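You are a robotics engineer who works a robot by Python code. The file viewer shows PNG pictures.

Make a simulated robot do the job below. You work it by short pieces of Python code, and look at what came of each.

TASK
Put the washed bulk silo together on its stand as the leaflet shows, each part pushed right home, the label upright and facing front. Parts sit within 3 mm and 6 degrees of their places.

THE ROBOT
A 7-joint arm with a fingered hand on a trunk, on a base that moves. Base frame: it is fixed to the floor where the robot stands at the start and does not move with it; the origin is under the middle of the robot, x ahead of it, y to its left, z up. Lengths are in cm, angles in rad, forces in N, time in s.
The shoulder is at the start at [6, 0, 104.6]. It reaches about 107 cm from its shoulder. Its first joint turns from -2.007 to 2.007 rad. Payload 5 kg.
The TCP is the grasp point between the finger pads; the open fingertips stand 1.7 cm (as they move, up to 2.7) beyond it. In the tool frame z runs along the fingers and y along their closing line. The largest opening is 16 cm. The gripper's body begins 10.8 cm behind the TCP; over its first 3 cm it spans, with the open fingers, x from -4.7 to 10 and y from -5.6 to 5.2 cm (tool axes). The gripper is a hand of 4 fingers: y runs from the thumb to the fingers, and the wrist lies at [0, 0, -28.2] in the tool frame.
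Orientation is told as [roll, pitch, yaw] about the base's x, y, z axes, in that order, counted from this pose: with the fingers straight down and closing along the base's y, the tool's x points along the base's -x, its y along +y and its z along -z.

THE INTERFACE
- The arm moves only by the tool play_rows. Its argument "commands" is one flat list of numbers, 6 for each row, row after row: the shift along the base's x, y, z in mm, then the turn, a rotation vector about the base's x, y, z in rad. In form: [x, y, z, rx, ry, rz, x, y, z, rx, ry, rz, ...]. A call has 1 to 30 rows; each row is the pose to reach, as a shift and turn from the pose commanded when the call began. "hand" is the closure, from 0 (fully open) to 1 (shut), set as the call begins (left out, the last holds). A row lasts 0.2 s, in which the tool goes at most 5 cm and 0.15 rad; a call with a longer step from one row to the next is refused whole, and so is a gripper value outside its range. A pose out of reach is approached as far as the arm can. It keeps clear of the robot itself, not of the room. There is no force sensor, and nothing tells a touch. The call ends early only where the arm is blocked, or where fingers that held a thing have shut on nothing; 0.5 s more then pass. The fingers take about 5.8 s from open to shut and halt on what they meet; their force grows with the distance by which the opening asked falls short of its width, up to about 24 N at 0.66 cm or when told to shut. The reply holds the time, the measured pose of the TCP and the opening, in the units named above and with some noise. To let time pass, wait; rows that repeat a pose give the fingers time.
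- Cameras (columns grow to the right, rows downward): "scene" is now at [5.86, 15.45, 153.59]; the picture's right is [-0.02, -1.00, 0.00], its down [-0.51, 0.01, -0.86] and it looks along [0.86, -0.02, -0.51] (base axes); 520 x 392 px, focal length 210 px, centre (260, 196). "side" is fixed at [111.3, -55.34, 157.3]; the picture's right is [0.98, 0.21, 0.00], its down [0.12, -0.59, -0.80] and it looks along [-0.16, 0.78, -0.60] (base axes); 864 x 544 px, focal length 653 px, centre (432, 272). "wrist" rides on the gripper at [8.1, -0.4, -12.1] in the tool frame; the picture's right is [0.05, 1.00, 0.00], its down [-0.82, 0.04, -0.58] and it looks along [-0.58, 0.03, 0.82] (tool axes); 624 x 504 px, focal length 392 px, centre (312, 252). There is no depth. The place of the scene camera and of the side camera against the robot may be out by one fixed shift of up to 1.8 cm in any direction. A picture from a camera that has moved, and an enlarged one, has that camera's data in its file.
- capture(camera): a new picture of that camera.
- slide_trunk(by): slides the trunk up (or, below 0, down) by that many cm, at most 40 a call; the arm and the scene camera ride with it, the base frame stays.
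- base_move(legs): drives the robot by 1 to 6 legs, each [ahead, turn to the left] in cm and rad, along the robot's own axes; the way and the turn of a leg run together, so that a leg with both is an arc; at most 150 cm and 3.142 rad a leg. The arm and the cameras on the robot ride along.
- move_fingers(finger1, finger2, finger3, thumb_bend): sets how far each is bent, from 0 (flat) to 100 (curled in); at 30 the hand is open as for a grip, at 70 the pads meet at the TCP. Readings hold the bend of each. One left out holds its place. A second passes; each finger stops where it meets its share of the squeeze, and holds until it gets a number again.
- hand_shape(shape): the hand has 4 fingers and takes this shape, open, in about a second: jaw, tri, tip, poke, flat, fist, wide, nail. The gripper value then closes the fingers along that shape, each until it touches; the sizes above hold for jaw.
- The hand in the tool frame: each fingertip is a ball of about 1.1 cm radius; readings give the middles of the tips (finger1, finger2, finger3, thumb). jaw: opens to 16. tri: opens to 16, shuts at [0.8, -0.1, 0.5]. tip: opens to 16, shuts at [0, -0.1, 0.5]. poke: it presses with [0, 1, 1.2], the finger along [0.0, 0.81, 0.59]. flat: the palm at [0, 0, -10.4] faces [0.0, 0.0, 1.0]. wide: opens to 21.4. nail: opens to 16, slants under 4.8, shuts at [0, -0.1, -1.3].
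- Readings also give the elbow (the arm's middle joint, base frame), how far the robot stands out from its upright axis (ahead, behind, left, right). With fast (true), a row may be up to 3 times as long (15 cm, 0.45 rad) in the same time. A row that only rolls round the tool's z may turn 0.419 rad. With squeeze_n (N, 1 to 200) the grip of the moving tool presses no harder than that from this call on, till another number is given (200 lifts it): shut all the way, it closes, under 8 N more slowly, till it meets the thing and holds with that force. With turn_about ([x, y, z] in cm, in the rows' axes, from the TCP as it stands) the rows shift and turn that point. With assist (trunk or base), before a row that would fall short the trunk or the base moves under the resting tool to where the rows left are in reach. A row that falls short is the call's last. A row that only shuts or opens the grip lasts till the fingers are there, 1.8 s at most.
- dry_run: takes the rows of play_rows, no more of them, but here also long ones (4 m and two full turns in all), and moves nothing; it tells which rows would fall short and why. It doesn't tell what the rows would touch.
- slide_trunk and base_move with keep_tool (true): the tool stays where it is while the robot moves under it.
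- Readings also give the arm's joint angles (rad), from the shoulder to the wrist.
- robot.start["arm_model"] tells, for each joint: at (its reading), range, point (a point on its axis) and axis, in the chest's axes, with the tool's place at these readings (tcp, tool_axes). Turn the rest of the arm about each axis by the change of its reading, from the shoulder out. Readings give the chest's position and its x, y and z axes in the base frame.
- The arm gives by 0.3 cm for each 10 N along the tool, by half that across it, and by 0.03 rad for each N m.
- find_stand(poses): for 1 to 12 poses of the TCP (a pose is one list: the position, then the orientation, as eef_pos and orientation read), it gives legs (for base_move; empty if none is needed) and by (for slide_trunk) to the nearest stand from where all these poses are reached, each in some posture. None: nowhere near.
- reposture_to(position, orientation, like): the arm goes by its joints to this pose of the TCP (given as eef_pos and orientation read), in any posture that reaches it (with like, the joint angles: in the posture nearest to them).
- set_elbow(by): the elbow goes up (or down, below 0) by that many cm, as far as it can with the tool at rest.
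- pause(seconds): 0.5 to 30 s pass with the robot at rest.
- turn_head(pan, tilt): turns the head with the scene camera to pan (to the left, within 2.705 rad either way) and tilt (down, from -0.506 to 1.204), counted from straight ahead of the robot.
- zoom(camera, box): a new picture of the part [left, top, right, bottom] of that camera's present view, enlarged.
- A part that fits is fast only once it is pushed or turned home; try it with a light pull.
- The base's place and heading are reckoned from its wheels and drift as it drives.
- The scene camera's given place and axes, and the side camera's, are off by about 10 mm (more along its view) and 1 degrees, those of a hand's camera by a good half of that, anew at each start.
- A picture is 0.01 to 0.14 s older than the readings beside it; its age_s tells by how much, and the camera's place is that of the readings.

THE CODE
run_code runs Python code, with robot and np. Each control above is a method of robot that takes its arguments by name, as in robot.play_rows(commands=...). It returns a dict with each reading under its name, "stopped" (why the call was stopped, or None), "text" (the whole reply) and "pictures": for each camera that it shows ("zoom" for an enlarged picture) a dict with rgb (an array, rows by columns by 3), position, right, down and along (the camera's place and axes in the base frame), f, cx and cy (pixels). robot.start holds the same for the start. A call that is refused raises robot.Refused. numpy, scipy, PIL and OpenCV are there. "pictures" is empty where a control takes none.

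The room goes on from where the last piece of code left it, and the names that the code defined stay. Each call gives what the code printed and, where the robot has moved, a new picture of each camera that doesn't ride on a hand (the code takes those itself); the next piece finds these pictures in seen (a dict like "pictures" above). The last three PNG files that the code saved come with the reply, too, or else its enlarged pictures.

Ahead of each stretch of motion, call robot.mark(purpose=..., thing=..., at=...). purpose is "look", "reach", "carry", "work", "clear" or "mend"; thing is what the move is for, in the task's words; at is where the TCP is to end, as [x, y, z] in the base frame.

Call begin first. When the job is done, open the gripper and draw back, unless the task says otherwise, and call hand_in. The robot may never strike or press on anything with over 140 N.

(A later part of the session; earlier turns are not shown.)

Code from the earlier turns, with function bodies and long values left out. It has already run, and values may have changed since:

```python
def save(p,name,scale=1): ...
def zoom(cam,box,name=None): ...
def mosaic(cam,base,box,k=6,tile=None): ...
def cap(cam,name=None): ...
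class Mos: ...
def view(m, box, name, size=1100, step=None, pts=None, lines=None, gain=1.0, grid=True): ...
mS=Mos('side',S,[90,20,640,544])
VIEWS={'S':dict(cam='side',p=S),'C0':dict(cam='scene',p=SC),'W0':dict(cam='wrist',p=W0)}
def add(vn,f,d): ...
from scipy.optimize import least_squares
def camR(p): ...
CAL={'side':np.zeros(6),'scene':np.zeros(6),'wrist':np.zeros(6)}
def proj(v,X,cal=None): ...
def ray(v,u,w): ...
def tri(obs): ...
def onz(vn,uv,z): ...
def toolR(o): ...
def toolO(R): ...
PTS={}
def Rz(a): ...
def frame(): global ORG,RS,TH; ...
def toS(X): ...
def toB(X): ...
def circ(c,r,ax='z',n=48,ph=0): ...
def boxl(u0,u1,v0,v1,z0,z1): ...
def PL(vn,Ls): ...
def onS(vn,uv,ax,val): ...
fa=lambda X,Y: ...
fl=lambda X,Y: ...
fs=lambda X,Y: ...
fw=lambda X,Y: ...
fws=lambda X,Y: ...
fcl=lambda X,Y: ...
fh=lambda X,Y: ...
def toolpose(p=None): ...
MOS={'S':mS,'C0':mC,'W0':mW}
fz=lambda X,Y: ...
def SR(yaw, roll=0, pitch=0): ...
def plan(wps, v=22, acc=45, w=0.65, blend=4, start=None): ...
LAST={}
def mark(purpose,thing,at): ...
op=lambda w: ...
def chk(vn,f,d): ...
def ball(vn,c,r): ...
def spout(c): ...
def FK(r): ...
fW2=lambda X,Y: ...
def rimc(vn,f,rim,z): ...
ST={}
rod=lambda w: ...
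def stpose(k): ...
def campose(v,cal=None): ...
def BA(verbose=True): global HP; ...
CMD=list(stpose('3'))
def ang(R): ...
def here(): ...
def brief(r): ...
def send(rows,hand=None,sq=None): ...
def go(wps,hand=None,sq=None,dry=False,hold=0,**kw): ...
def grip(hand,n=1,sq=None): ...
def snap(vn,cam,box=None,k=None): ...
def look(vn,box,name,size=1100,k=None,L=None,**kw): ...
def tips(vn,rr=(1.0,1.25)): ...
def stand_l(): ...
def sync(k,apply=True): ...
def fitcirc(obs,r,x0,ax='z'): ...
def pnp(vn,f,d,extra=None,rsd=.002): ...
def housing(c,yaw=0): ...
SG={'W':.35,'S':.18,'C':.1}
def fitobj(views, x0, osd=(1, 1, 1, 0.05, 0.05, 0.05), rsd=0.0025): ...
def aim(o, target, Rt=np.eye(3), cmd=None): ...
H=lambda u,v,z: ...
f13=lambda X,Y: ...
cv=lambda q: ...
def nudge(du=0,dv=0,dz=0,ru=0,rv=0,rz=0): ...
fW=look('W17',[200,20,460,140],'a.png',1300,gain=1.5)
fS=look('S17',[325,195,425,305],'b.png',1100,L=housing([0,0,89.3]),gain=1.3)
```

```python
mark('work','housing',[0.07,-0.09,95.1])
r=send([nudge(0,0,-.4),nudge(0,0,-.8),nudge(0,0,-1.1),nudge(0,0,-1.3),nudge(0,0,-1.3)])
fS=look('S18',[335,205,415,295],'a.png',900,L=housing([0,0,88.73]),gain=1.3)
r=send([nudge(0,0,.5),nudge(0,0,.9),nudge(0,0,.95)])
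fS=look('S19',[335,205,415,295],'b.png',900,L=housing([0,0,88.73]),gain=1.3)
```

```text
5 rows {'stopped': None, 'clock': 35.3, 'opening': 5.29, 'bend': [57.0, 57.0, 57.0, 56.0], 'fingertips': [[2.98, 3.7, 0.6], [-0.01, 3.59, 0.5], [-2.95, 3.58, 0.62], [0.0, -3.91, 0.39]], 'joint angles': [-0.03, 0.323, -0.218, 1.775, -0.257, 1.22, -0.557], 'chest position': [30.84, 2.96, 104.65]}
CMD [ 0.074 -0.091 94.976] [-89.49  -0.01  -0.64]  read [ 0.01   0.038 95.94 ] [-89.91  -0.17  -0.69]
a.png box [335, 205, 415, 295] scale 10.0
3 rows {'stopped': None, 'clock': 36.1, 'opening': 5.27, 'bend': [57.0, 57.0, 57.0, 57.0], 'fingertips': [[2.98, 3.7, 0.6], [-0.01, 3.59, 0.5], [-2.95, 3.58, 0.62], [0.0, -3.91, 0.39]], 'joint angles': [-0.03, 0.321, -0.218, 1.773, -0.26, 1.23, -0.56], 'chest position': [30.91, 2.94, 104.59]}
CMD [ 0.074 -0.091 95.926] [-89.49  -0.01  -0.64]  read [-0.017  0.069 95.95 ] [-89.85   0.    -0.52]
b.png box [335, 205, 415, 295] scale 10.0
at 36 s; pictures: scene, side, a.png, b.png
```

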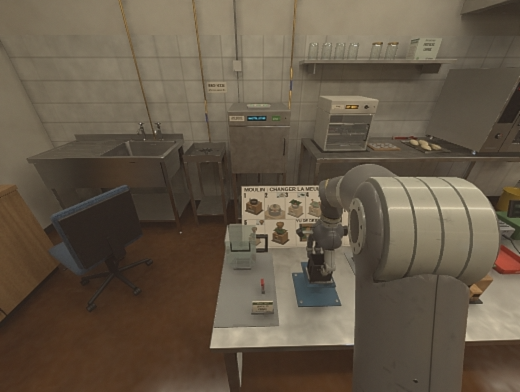

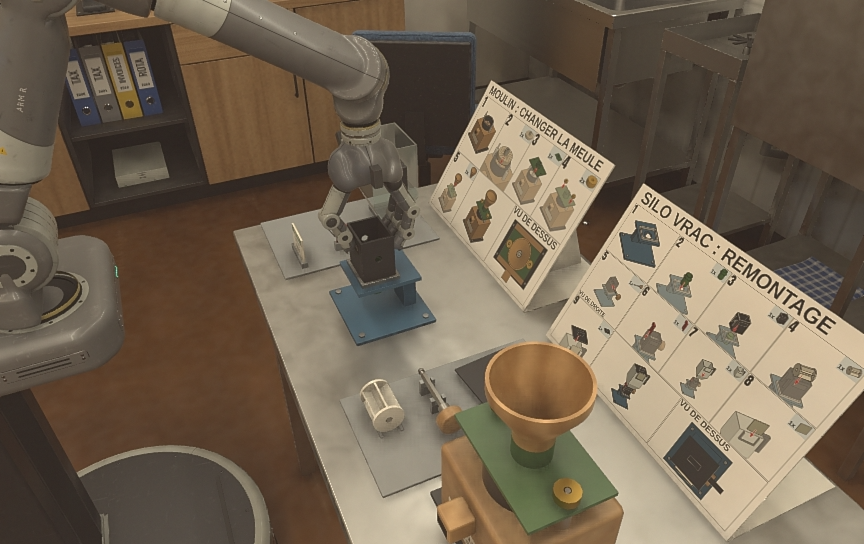

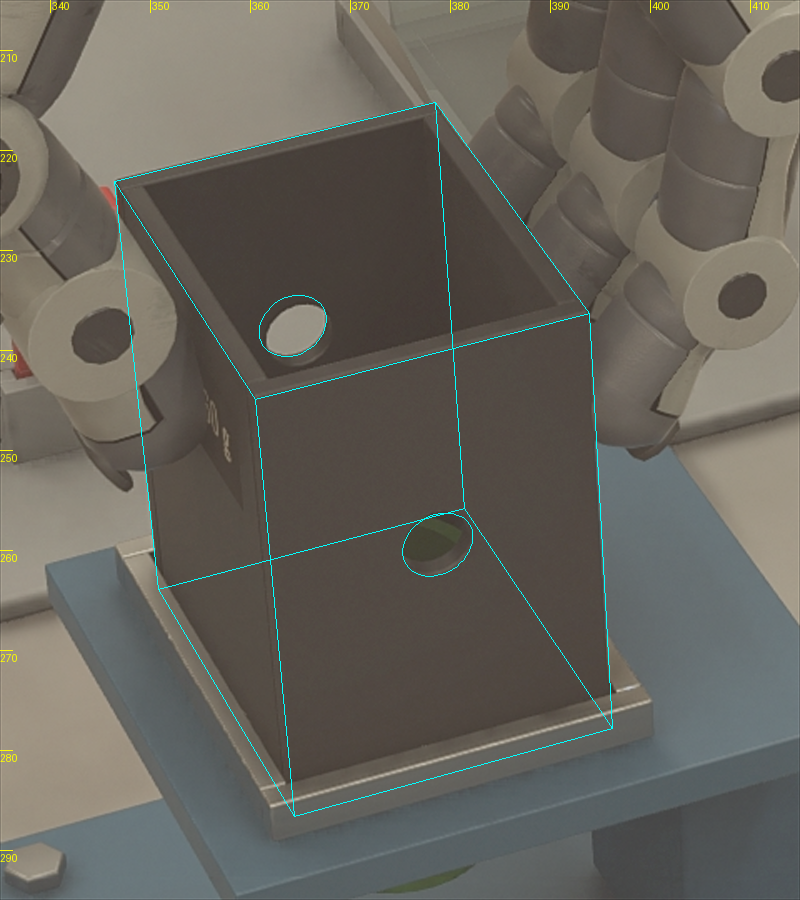

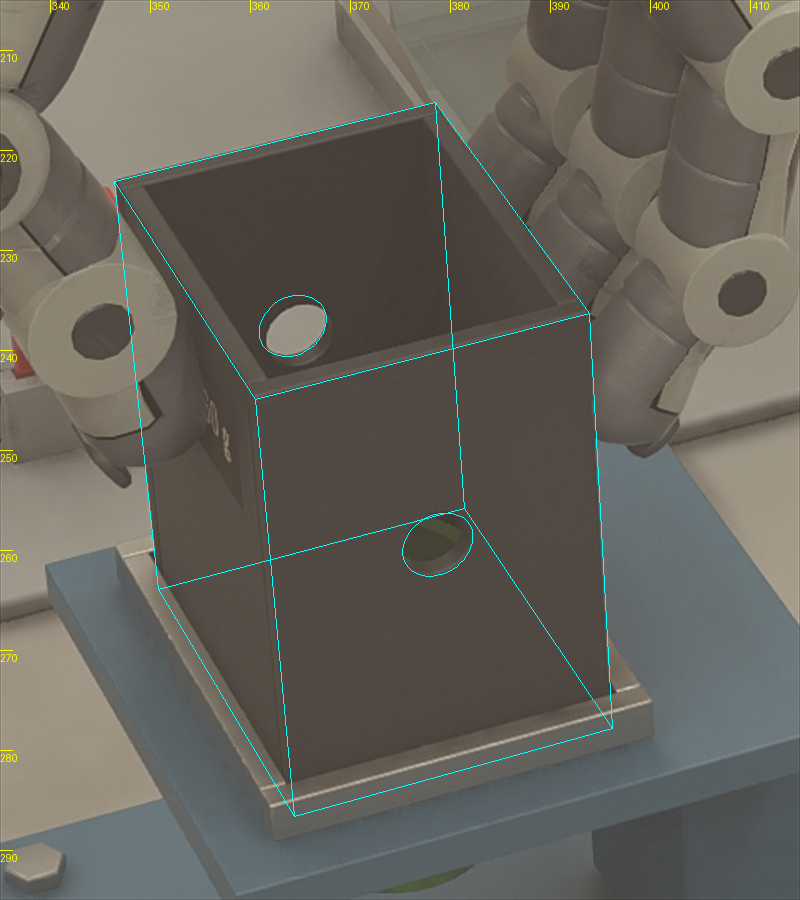

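```python
r=send([nudge(0,0,.2),nudge(0,0,.2)])
fS=look('S20',[335,205,415,295],'b.png',900,L=housing([0,0,88.73]),gain=1.3)
```

```text
2 rows {'stopped': None, 'clock': 36.6, 'opening': 5.29, 'bend': [57.0, 57.0, 57.0, 57.0], 'fingertips': [[2.98, 3.7, 0.6], [-0.01, 3.59, 0.5], [-2.95, 3.58, 0.62], [0.0, -3.91, 0.39]], 'joint angles': [-0.03, 0.321, -0.218, 1.773, -0.262, 1.232, -0.56], 'chest position': [30.94, 2.95, 104.6]}
CMD [ 0.074 -0.091 96.126] [-89.49  -0.01  -0.64]  read [-0.009  0.063 95.98 ] [-89.85   0.    -0.4 ]
b.png box [335, 205, 415, 295] scale 10.0
at 37 s; pictures: scene, side, b.png
```

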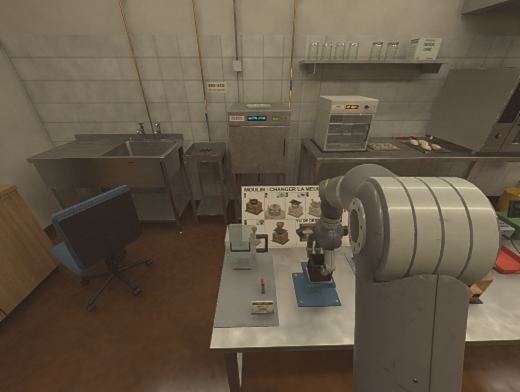

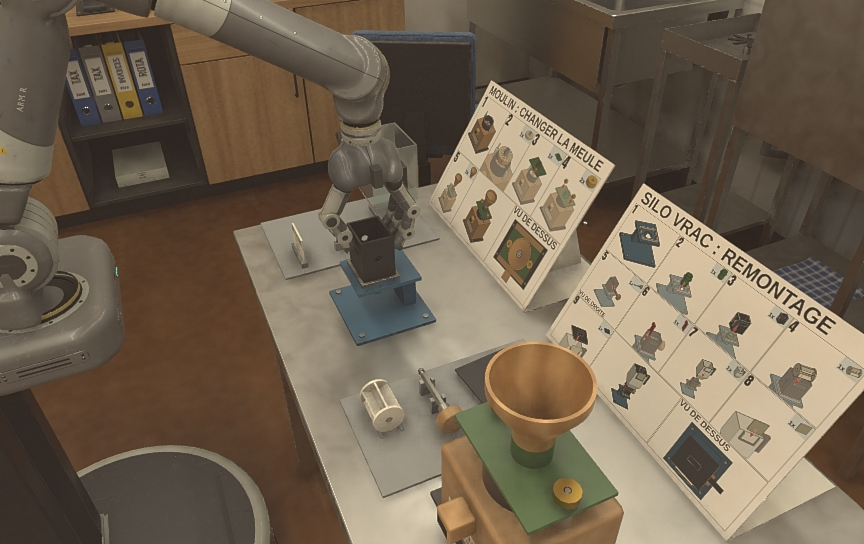

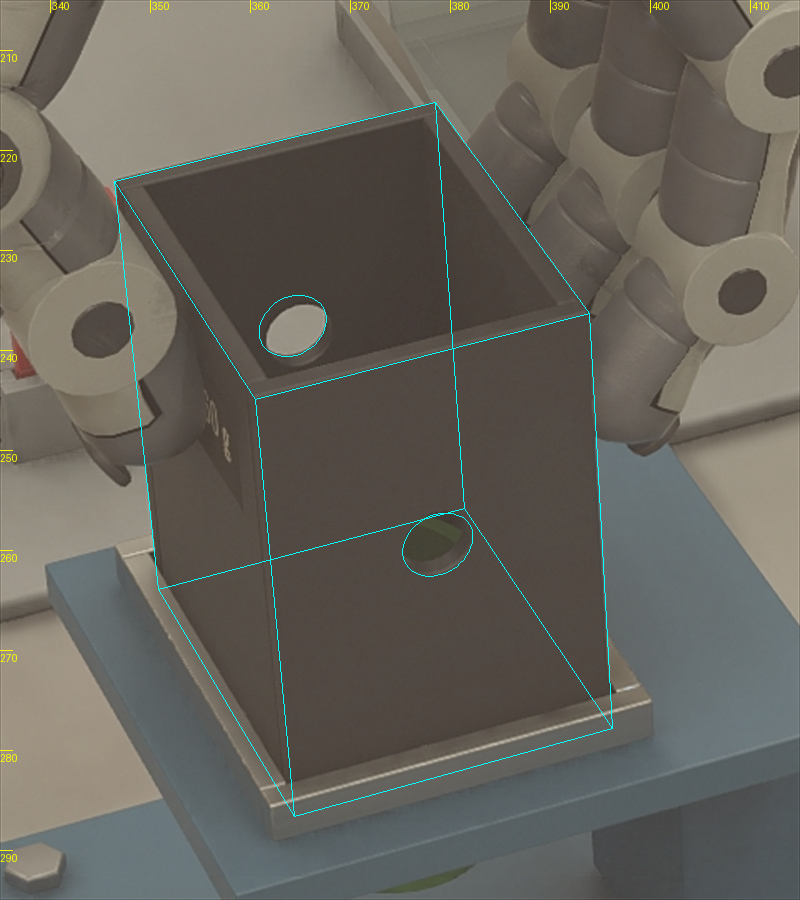

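```python
from scipy.ndimage import map_coordinates, gaussian_filter
def samp(m,uv,im): return map_coordinates(im,[(uv[...,1]-m.box[1])*m.k-.5,(uv[...,0]-m.box[0])*m.k-.5],order=1,mode='nearest')
def edgepts(vn,q,im,rng,sign=0,thr=1.0):
    m=MOS[vn]; t=np.gradient(q,axis=0); n=np.stack([t[:,1],-t[:,0]],1); n/=np.linalg.norm(n,axis=1)[:,None]
    if ((q-q.mean(0))*n).sum()<0: n=-n
    s=np.linspace(-rng,rng,81); pr=samp(m,q[:,None]+s[None,:,None]*n[:,None],im); g=np.gradient(pr,s,axis=1)
    g=np.abs(g) if sign==0 else g*sign; i=g.argmax(1); ok=(g.max(1)>thr)&(i>0)&(i<80)
    return q+s[i][:,None]*n,n,ok
def fitring(vns,c0,rings):
    c=np.array(c0,float)
    for it in range(3):
        D=[]
        for vn in vns:
            a=MOS[vn].im.astype(float); im=gaussian_filter(a[...,1]-.5*(a[...,0]+a[...,2]),1.2)
            for dz,rr,sg in rings:
                q=proj(VIEWS[vn],toB(circ(c+[0,0,dz],rr,'z',120))); D.append((vn,dz,rr)+edgepts(vn,q,im,3 if vn[0]=='W' else .7,sg,3))
        def res(c): return np.concatenate([(((proj(VIEWS[vn],toB(circ(c+[0,0,dz],rr,'z',120)))-p)*n).sum(1)/SG[vn[0]])[ok] for vn,dz,rr,p,n,ok in D])
        s=least_squares(res,c,loss='cauchy'); c=s.x
    return c.round(3),np.median(np.abs(s.fun)).round(2),len(s.fun)
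rings=[(0,1.895,-1),(0,1.595,1)]
print('pressed ',fitring(['W6','S6'],[0,0.03,90.43],rings))
print('released',fitring(['W10','S10'],[0.04,0.07,90.47],rings))
print('tray',fitring(['W3','W2','S'],toS(PTS['spT']),rings), PTS['rtFR'][2],PTS['tFL'][2],PTS['fFL'][2])
_=view(MOS['S10'],[355,252,392,284],'a.png',1110,gain=1.6)
_=view(MOS['S6'],[355,252,392,284],'b.png',1110,gain=1.6)
_=view(mS,[378,414,420,468],'c.png',1080,gain=1.6)
```

```text
pressed  (array([-0.062,  0.078, 90.488]), np.float64(0.42), 353)
released (array([ 0.048,  0.069, 90.473]), np.float64(0.29), 443)
tray (array([ -8.317, -32.27 ,  86.282]), np.float64(0.29), 724) 80.46985444511212 88.73129450375735 89.53212876398224
a.png box [355, 252, 392, 284] scale 30.0
b.png box [355, 252, 392, 284] scale 30.0
c.png box [378, 414, 420, 468] scale 20.0
at 37 s; pictures: a.png, b.png, c.png
```

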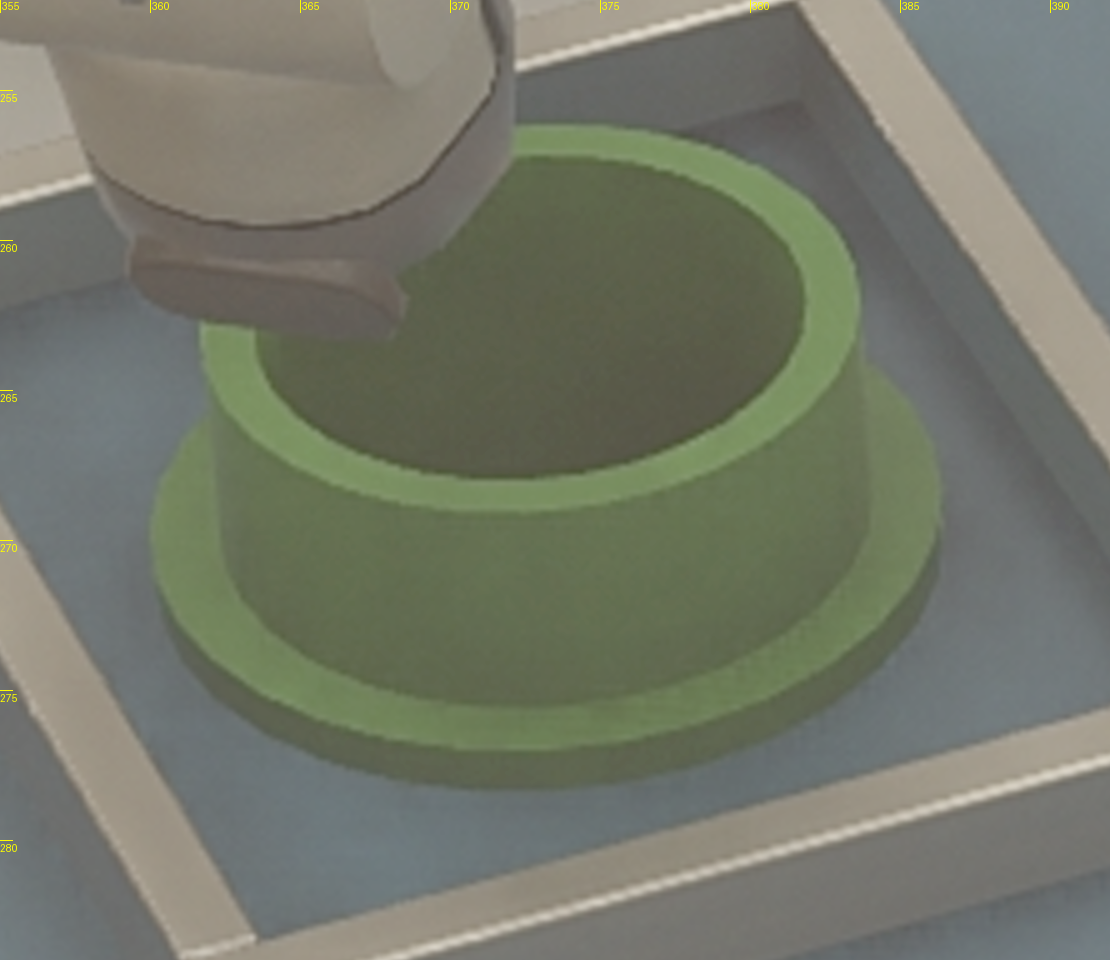

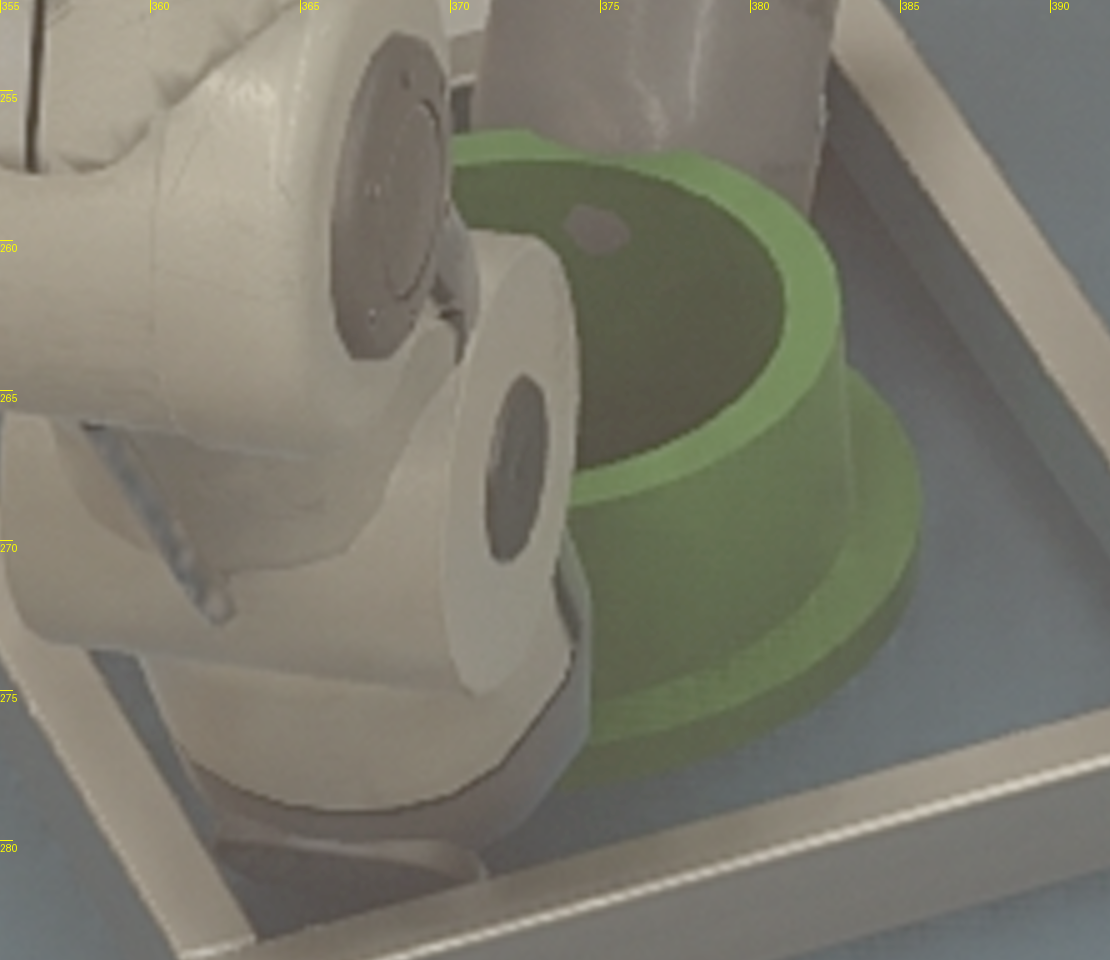

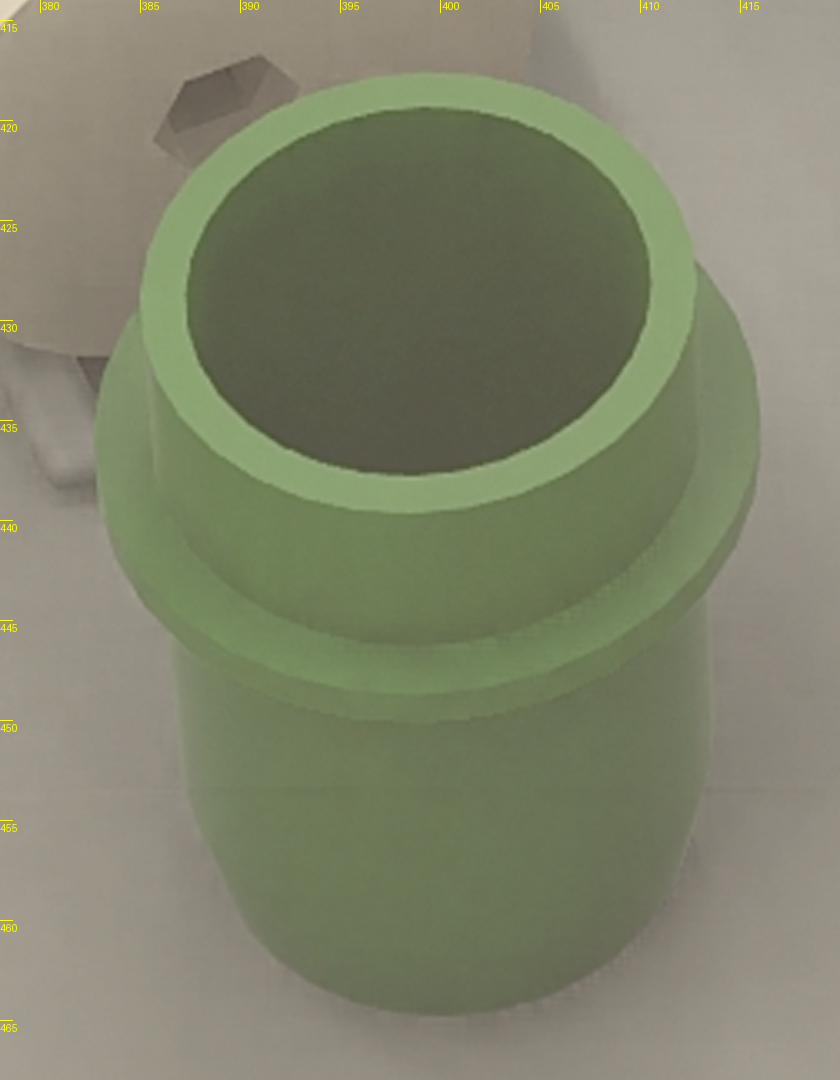

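```python
mark('clear','housing',[0.07,-0.09,101])
r=send([nudge(0,0,-.3)]*3,hand=op(7.6))
CMD[0]=toB(toS(CMD[0])+[-.02,.08,.16]); CMD[1]=Rz(np.radians(-.37))@CMD[1]
r=go([([0.05,0,101],None)],v=15,hand=op(10))
ro=toS(PTS['roL']); print(ro); rc=ro+[0,-2.97,0]
mark('reach','rotor',rc+[0,0,2.3])
r=robot.hand_shape(shape='tip'); LAST['r']=r
r=go([([-5,-17,102],SR(-35)),([rc[0],rc[1],95],SR(-5)),([rc[0],rc[1],89.5],SR(0))],hand=op(7.8),w=0.7)
fW=look('W21',[0,0,624,504],'a.png',1560,step=50,gain=1.1)
fS=look('S21',[300,260,470,460],'b.png',1200)
```

```text
3 rows {'stopped': None, 'clock': 37.7, 'opening': 7.42, 'bend': [52.0, 52.0, 52.0, 51.0], 'fingertips': [[2.97, 4.8, 0.61], [0.0, 4.68, 0.59], [-3.07, 4.65, 0.71], [-0.01, -5.03, 0.38]], 'joint angles': [-0.03, 0.321, -0.218, 1.773, -0.26, 1.229, -0.559], 'chest position': [30.89, 2.93, 104.62]}
CMD [ 0.074 -0.091 95.826] [-89.49  -0.01  -0.64]  read [ 0.197  0.075 96.01 ] [-89.85  -0.11  -0.69]
4 rows {'stopped': None, 'clock': 38.8, 'opening': 9.73, 'bend': [45.0, 45.0, 45.0, 46.0], 'fingertips': [[2.97, 5.95, 0.61], [0.0, 6.03, 0.6], [-2.99, 5.92, 0.75], [0.02, -6.2, 0.37]], 'joint angles': [-0.035, 0.271, -0.22, 1.705, -0.323, 1.368, -0.593], 'chest position': [30.88, 2.92, 104.62]}
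CMD [  0.05  -0.   101.  ] [-89.86  -0.01  -0.64]  read [  0.095   0.087 101.12 ] [-89.73  -0.23  -0.8 ]
[ -8.08136458 -21.4341813   83.0728142 ]
15 rows {'stopped': None, 'clock': 43.2, 'opening': 7.77, 'bend': [2.0, 51.0, 1.0, 51.0], 'fingertips': [[2.99, 12.35, -1.35], [-0.01, 4.93, 0.62], [-3.01, 12.48, -1.51], [-0.02, -5.16, 0.37]], 'joint angles': [0.52, 0.442, -0.148, 1.77, -0.215, 1.094, -2.571], 'chest position': [30.94, 2.89, 104.63]}
CMD [ -8.081 -24.404  89.5  ] [ 0.  0. -0.]  read [ -8.168 -24.312  89.52 ] [ 0.1  -0.17 -0.11]
a.png box [0, 0, 624, 504] scale 2.5
b.png box [300, 260, 470, 460] scale 6.0
at 43 s; pictures: scene, side, a.png, b.png
```

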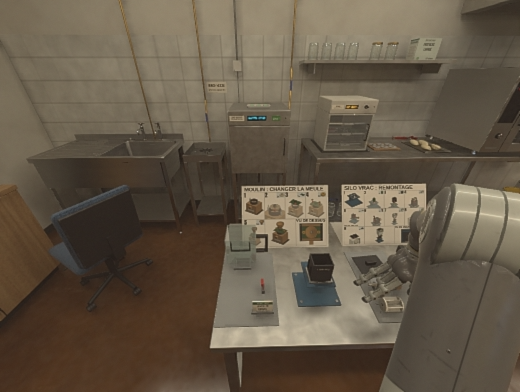

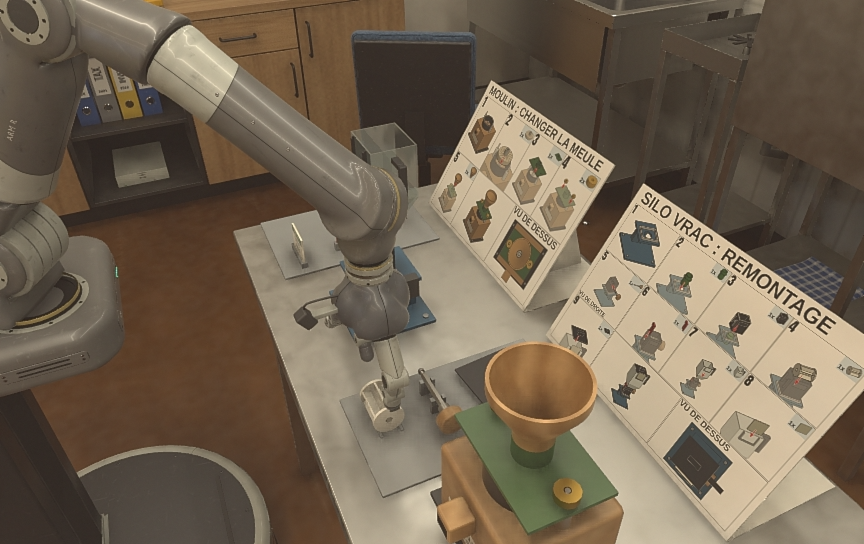

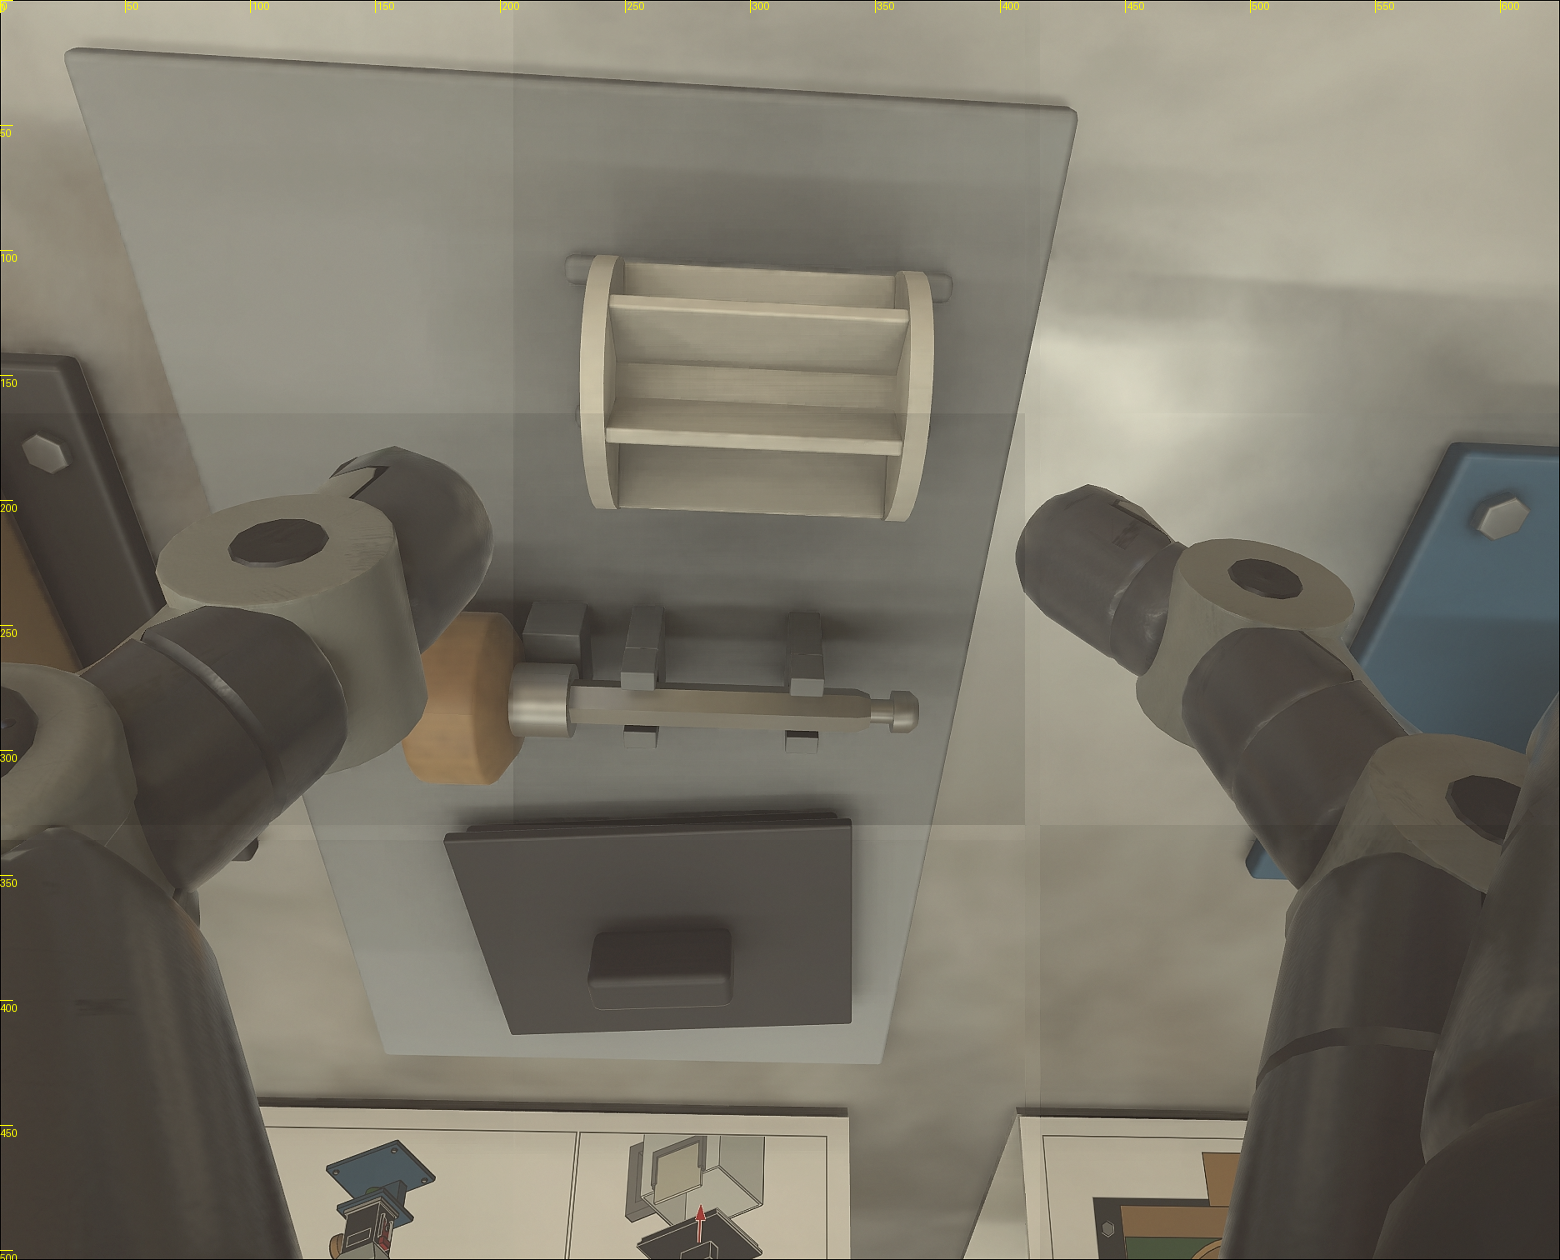

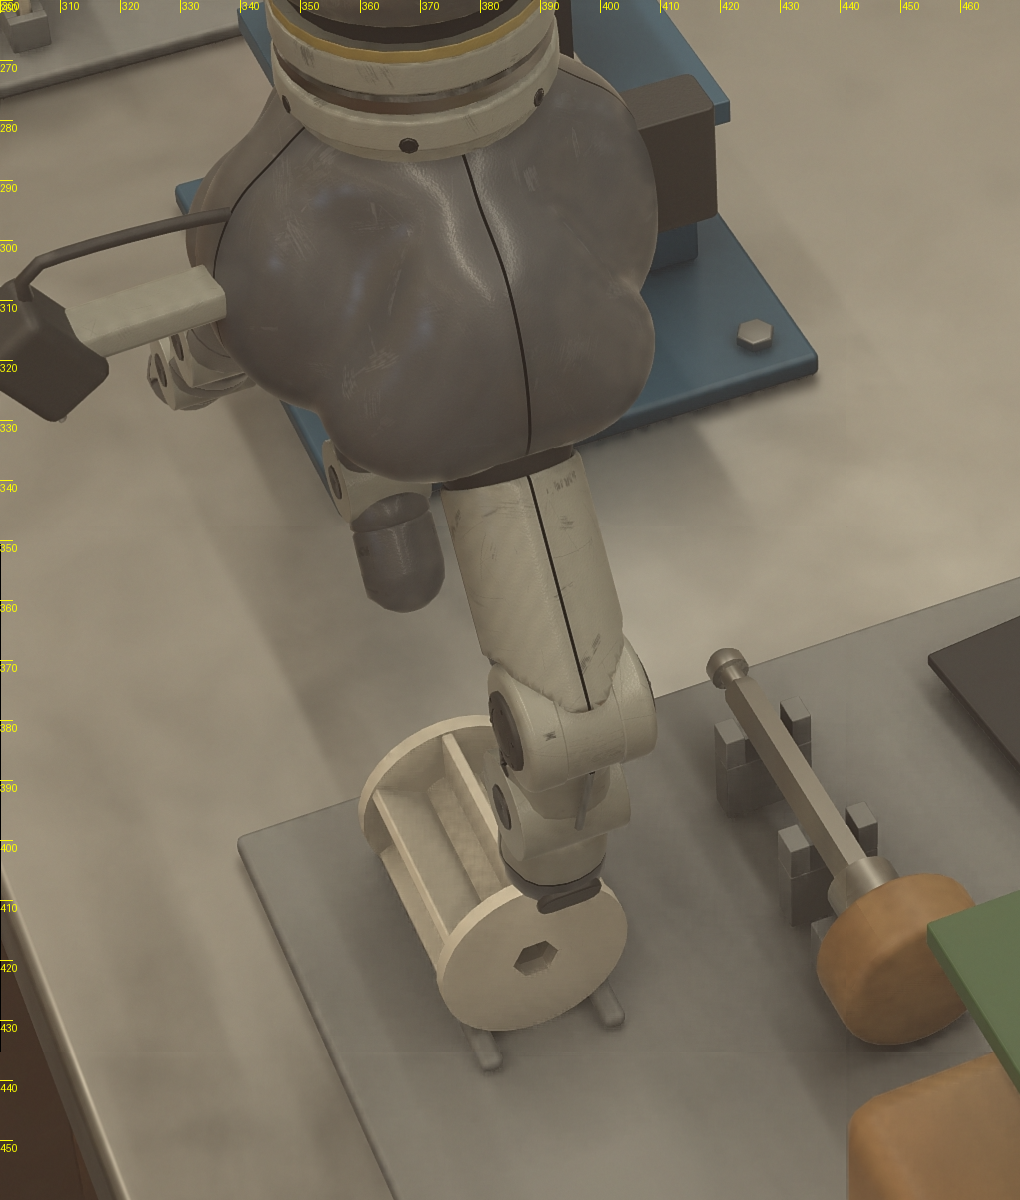

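```python
d=dict(rtFR=(63,54),rtFL=(1078,114),rtBR=(385,1054),rtBL=(881,1064),mb0=(44,454),bFR=(1503,518),ax1F=(807,686),ax1B=(802,745),ax2F=(638,680),ax2B=(640,740),lidFR=(443,841),lidFL=(852,825),lidBR=(511,1035),lidBL=(852,1023))
add('W21',fW,d); add('S21',fS,{'@s0':(285,104),'@s-60':(408,145),'@s-120':(539,97)})
ST['21']['Pr']=(ST['21']['Pr']+ST['21']['cmd'][0])/2
BA(False); print(CAL,ORG,np.degrees(TH)); sync('21'); chk('W21',fW,d)
def xf(L,c,R=None): return [np.array(l)@(np.eye(3) if R is None else R).T+c for l in L]
def rotor(c,R=None,hl=3.0):
    L=[circ([0,v,0],2.4,'v') for v in(-hl,-hl+.4,hl-.4,hl)]+[circ([0,v,0],.56,'v',6,np.pi/6) for v in(-hl,hl)]
    for a in np.radians([-60,0,60]):
        e=np.array([np.sin(a),0,np.cos(a)]);t=np.array([np.cos(a),0,-np.sin(a)])
        L.append([e*2.3+t*s*.1+[0,v*(hl-.4),0] for s,v in[(-1,-1),(-1,1),(1,1),(1,-1),(-1,-1)]])
    return xf(L,c,R)
def axle(c,R=None):
    # origin on the axis at the collar's face
    L=[circ([0,v,0],r,'v') for v,r in[(0,.8),(-1.4,.8),(-1.7,2),(-3.3,2),(7.25,.25),(7.75,.25),(7.75,.48),(8.1,.48),(8.4,.3)]]
    h0=circ([0,0,0],.5,'v',6,np.pi/6); L+=[h0,h0+[0,6.9,0]]+[[q,q+[0,6.9,0]] for q in h0[:6]]
    return xf(L,c,R)
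ro=toS(PTS['roL']); print(ro,onS('S21',fS(536,959),2,ro[2])); rc=ro+[0,-3,0]
for n in['ax1F','ax1B','ax2F','ax2B','lidFL','lidFR','lidBR','lidBL']: print(n,toS(PTS[n]).round(3))
ac=np.array([0,-28.55,83.1])
L=rotor(rc)+axle(ac)
_=look('W21',[150,90,400,325],'a.png',1500,k=6,L=L,gain=1.2)
_=look('S21',[350,355,480,445],'b.png',1300,L=L)
```

```text
{'side': array([-0.37422967,  1.15430316, -1.32869377, -0.00032555, -0.0019646 ,  0.01382984]), 'scene': array([ 0.27512969,  0.03553806, -0.42138375,  0.0116375 ,  0.00323262,  0.00313759]), 'wrist': array([-0.00519837,  0.4380066 ,  0.38669685, -0.00730788,  0.01036506,  0.00566247])} [82.18536365 30.18345164  0.        ] 35.79019219929707
true [ -8.051 -24.382  89.479] [ 0.12 -0.09 -0.13] cmd then [ -8.043 -24.389  89.5  ] [ 0.03  0.   -0.  ]
rtFR [-0.39 -1.  ]; rtFL [-0.11 -0.22]; rtBR [0.67 0.4 ]; rtBL [-0.02 -0.03]; mb0 [-0.01  0.16]; bFR [-0.06  0.24]; ax1F [0.14 0.11]; ax1B [-0.39  0.51]; ax2F [0.14 0.31]; ax2B [-0.08  0.06]; lidFR [ 0.25 -0.89]; lidFL [-0.55 -0.15]; lidBR [ 0.3  -0.13]; lidBL [ 0.13 -0.23]; 
[ -8.07529377 -21.42838365  83.09467685] [ -8.09 -27.71  83.09]
ax1F [ -0.953 -23.017  83.362]
ax1B [  0.952 -23.04   83.378]
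ax2F [ -0.934 -27.005  83.361]
ax2B [  0.939 -27.024  83.366]
lidFL [  5.617 -21.226  81.569]
lidFR [  6.7   -33.097  81.597]
lidBR [ 16.701 -32.154  81.622]
lidBL [ 15.508 -20.21   81.613]
a.png box [150, 90, 400, 325] scale 6.0
b.png box [350, 355, 480, 445] scale 10.0
at 43 s; pictures: a.png, b.png
```

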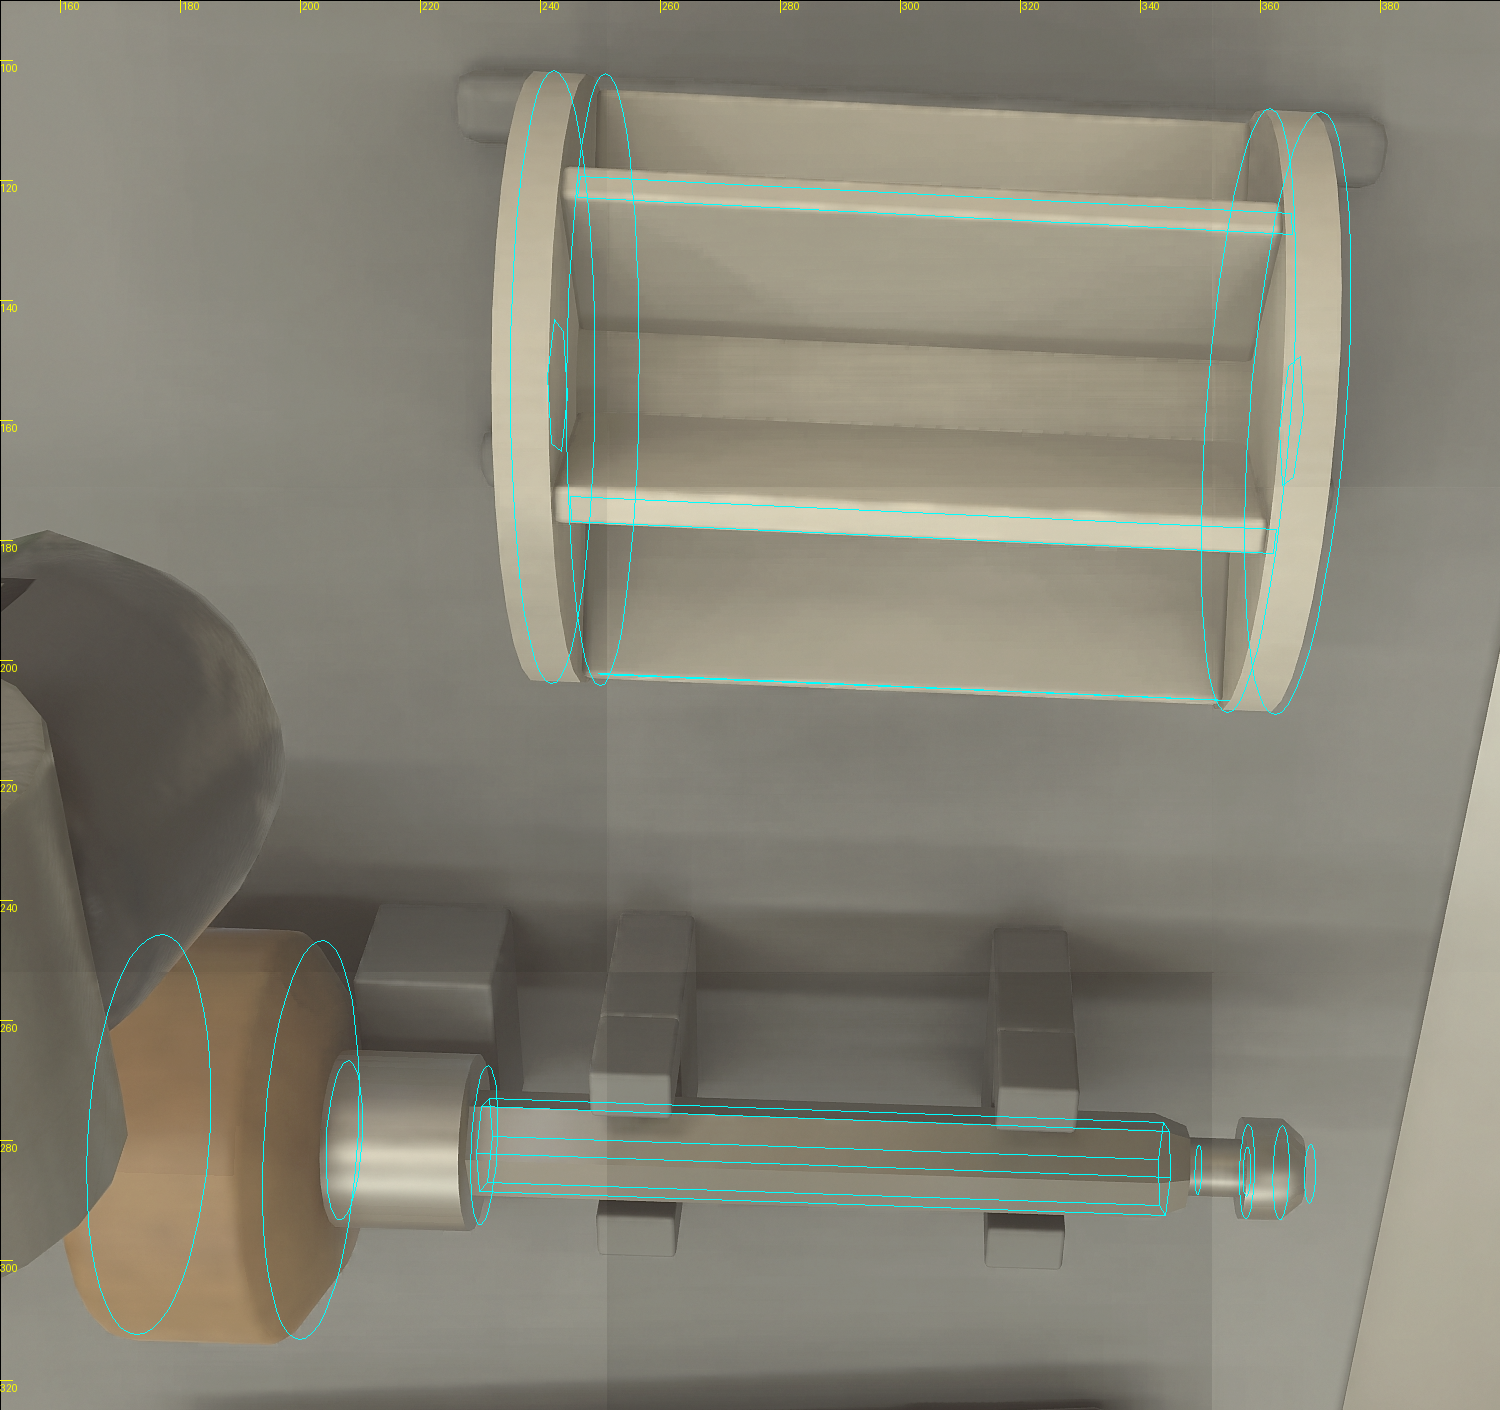

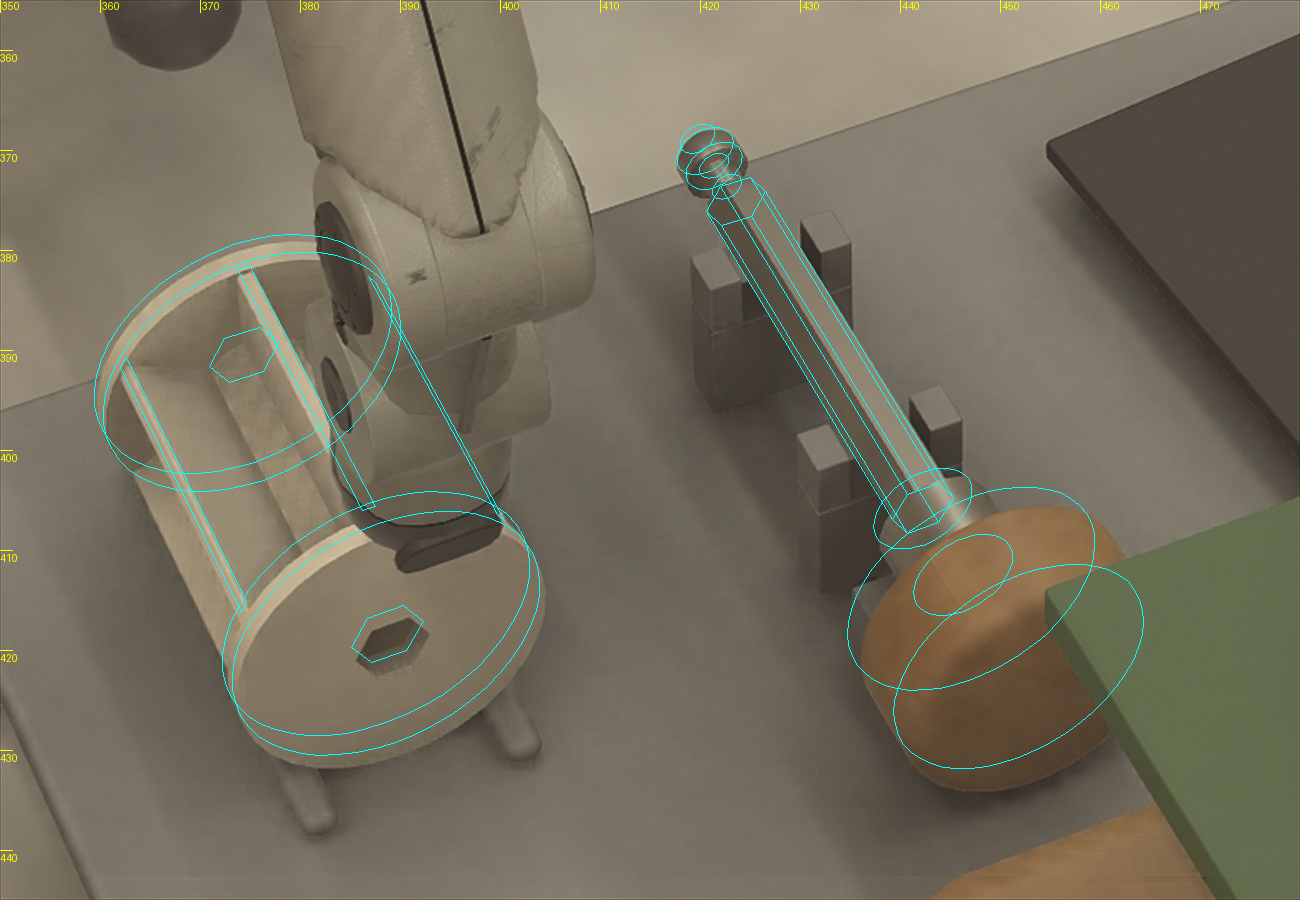

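```python
r=go([([-8.09,-24.46,85.33],SR(0))],v=10,hand=op(7.0))
r=grip(1,5,sq=9)
fW=look('W22',[150,100,470,330],'a.png',1280,gain=1.1)
fS=look('S22',[350,365,430,445],'b.png',800,L=rotor([-8.09,-24.54,83.03],hl=3.05))
```

```text
4 rows {'stopped': None, 'clock': 44.3, 'opening': 6.89, 'bend': [2.0, 53.0, 1.0, 52.0], 'fingertips': [[2.98, 12.43, -1.42], [0.0, 4.54, 0.57], [-3.01, 12.48, -1.51], [-0.03, -4.68, 0.33]], 'joint angles': [0.532, 0.504, -0.138, 1.791, -0.176, 0.998, -2.55], 'chest position': [30.94, 2.88, 104.63]}
CMD [ -8.09 -24.46  85.33] [0. 0. 0.]  read [ -8.086 -24.612  85.31 ] [0.08 0.11 0.  ]
5 rows {'stopped': None, 'clock': 46.6, 'opening': 5.62, 'bend': [21.0, 56.0, 24.0, 55.0], 'fingertips': [[3.01, 10.11, 0.22], [-0.01, 3.78, 0.59], [-2.98, 9.8, 0.37], [0.02, -4.16, 0.43]], 'joint angles': [0.532, 0.503, -0.138, 1.791, -0.176, 0.998, -2.55], 'chest position': [30.95, 2.89, 104.63]}
CMD [ -8.09 -24.46  85.33] [0. 0. 0.]  read [ -8.078 -24.618  85.33 ] [0.08 0.11 0.  ]
a.png box [150, 100, 470, 330] scale 4.0
b.png box [350, 365, 430, 445] scale 10.0
at 47 s; pictures: scene, side, a.png, b.png
```

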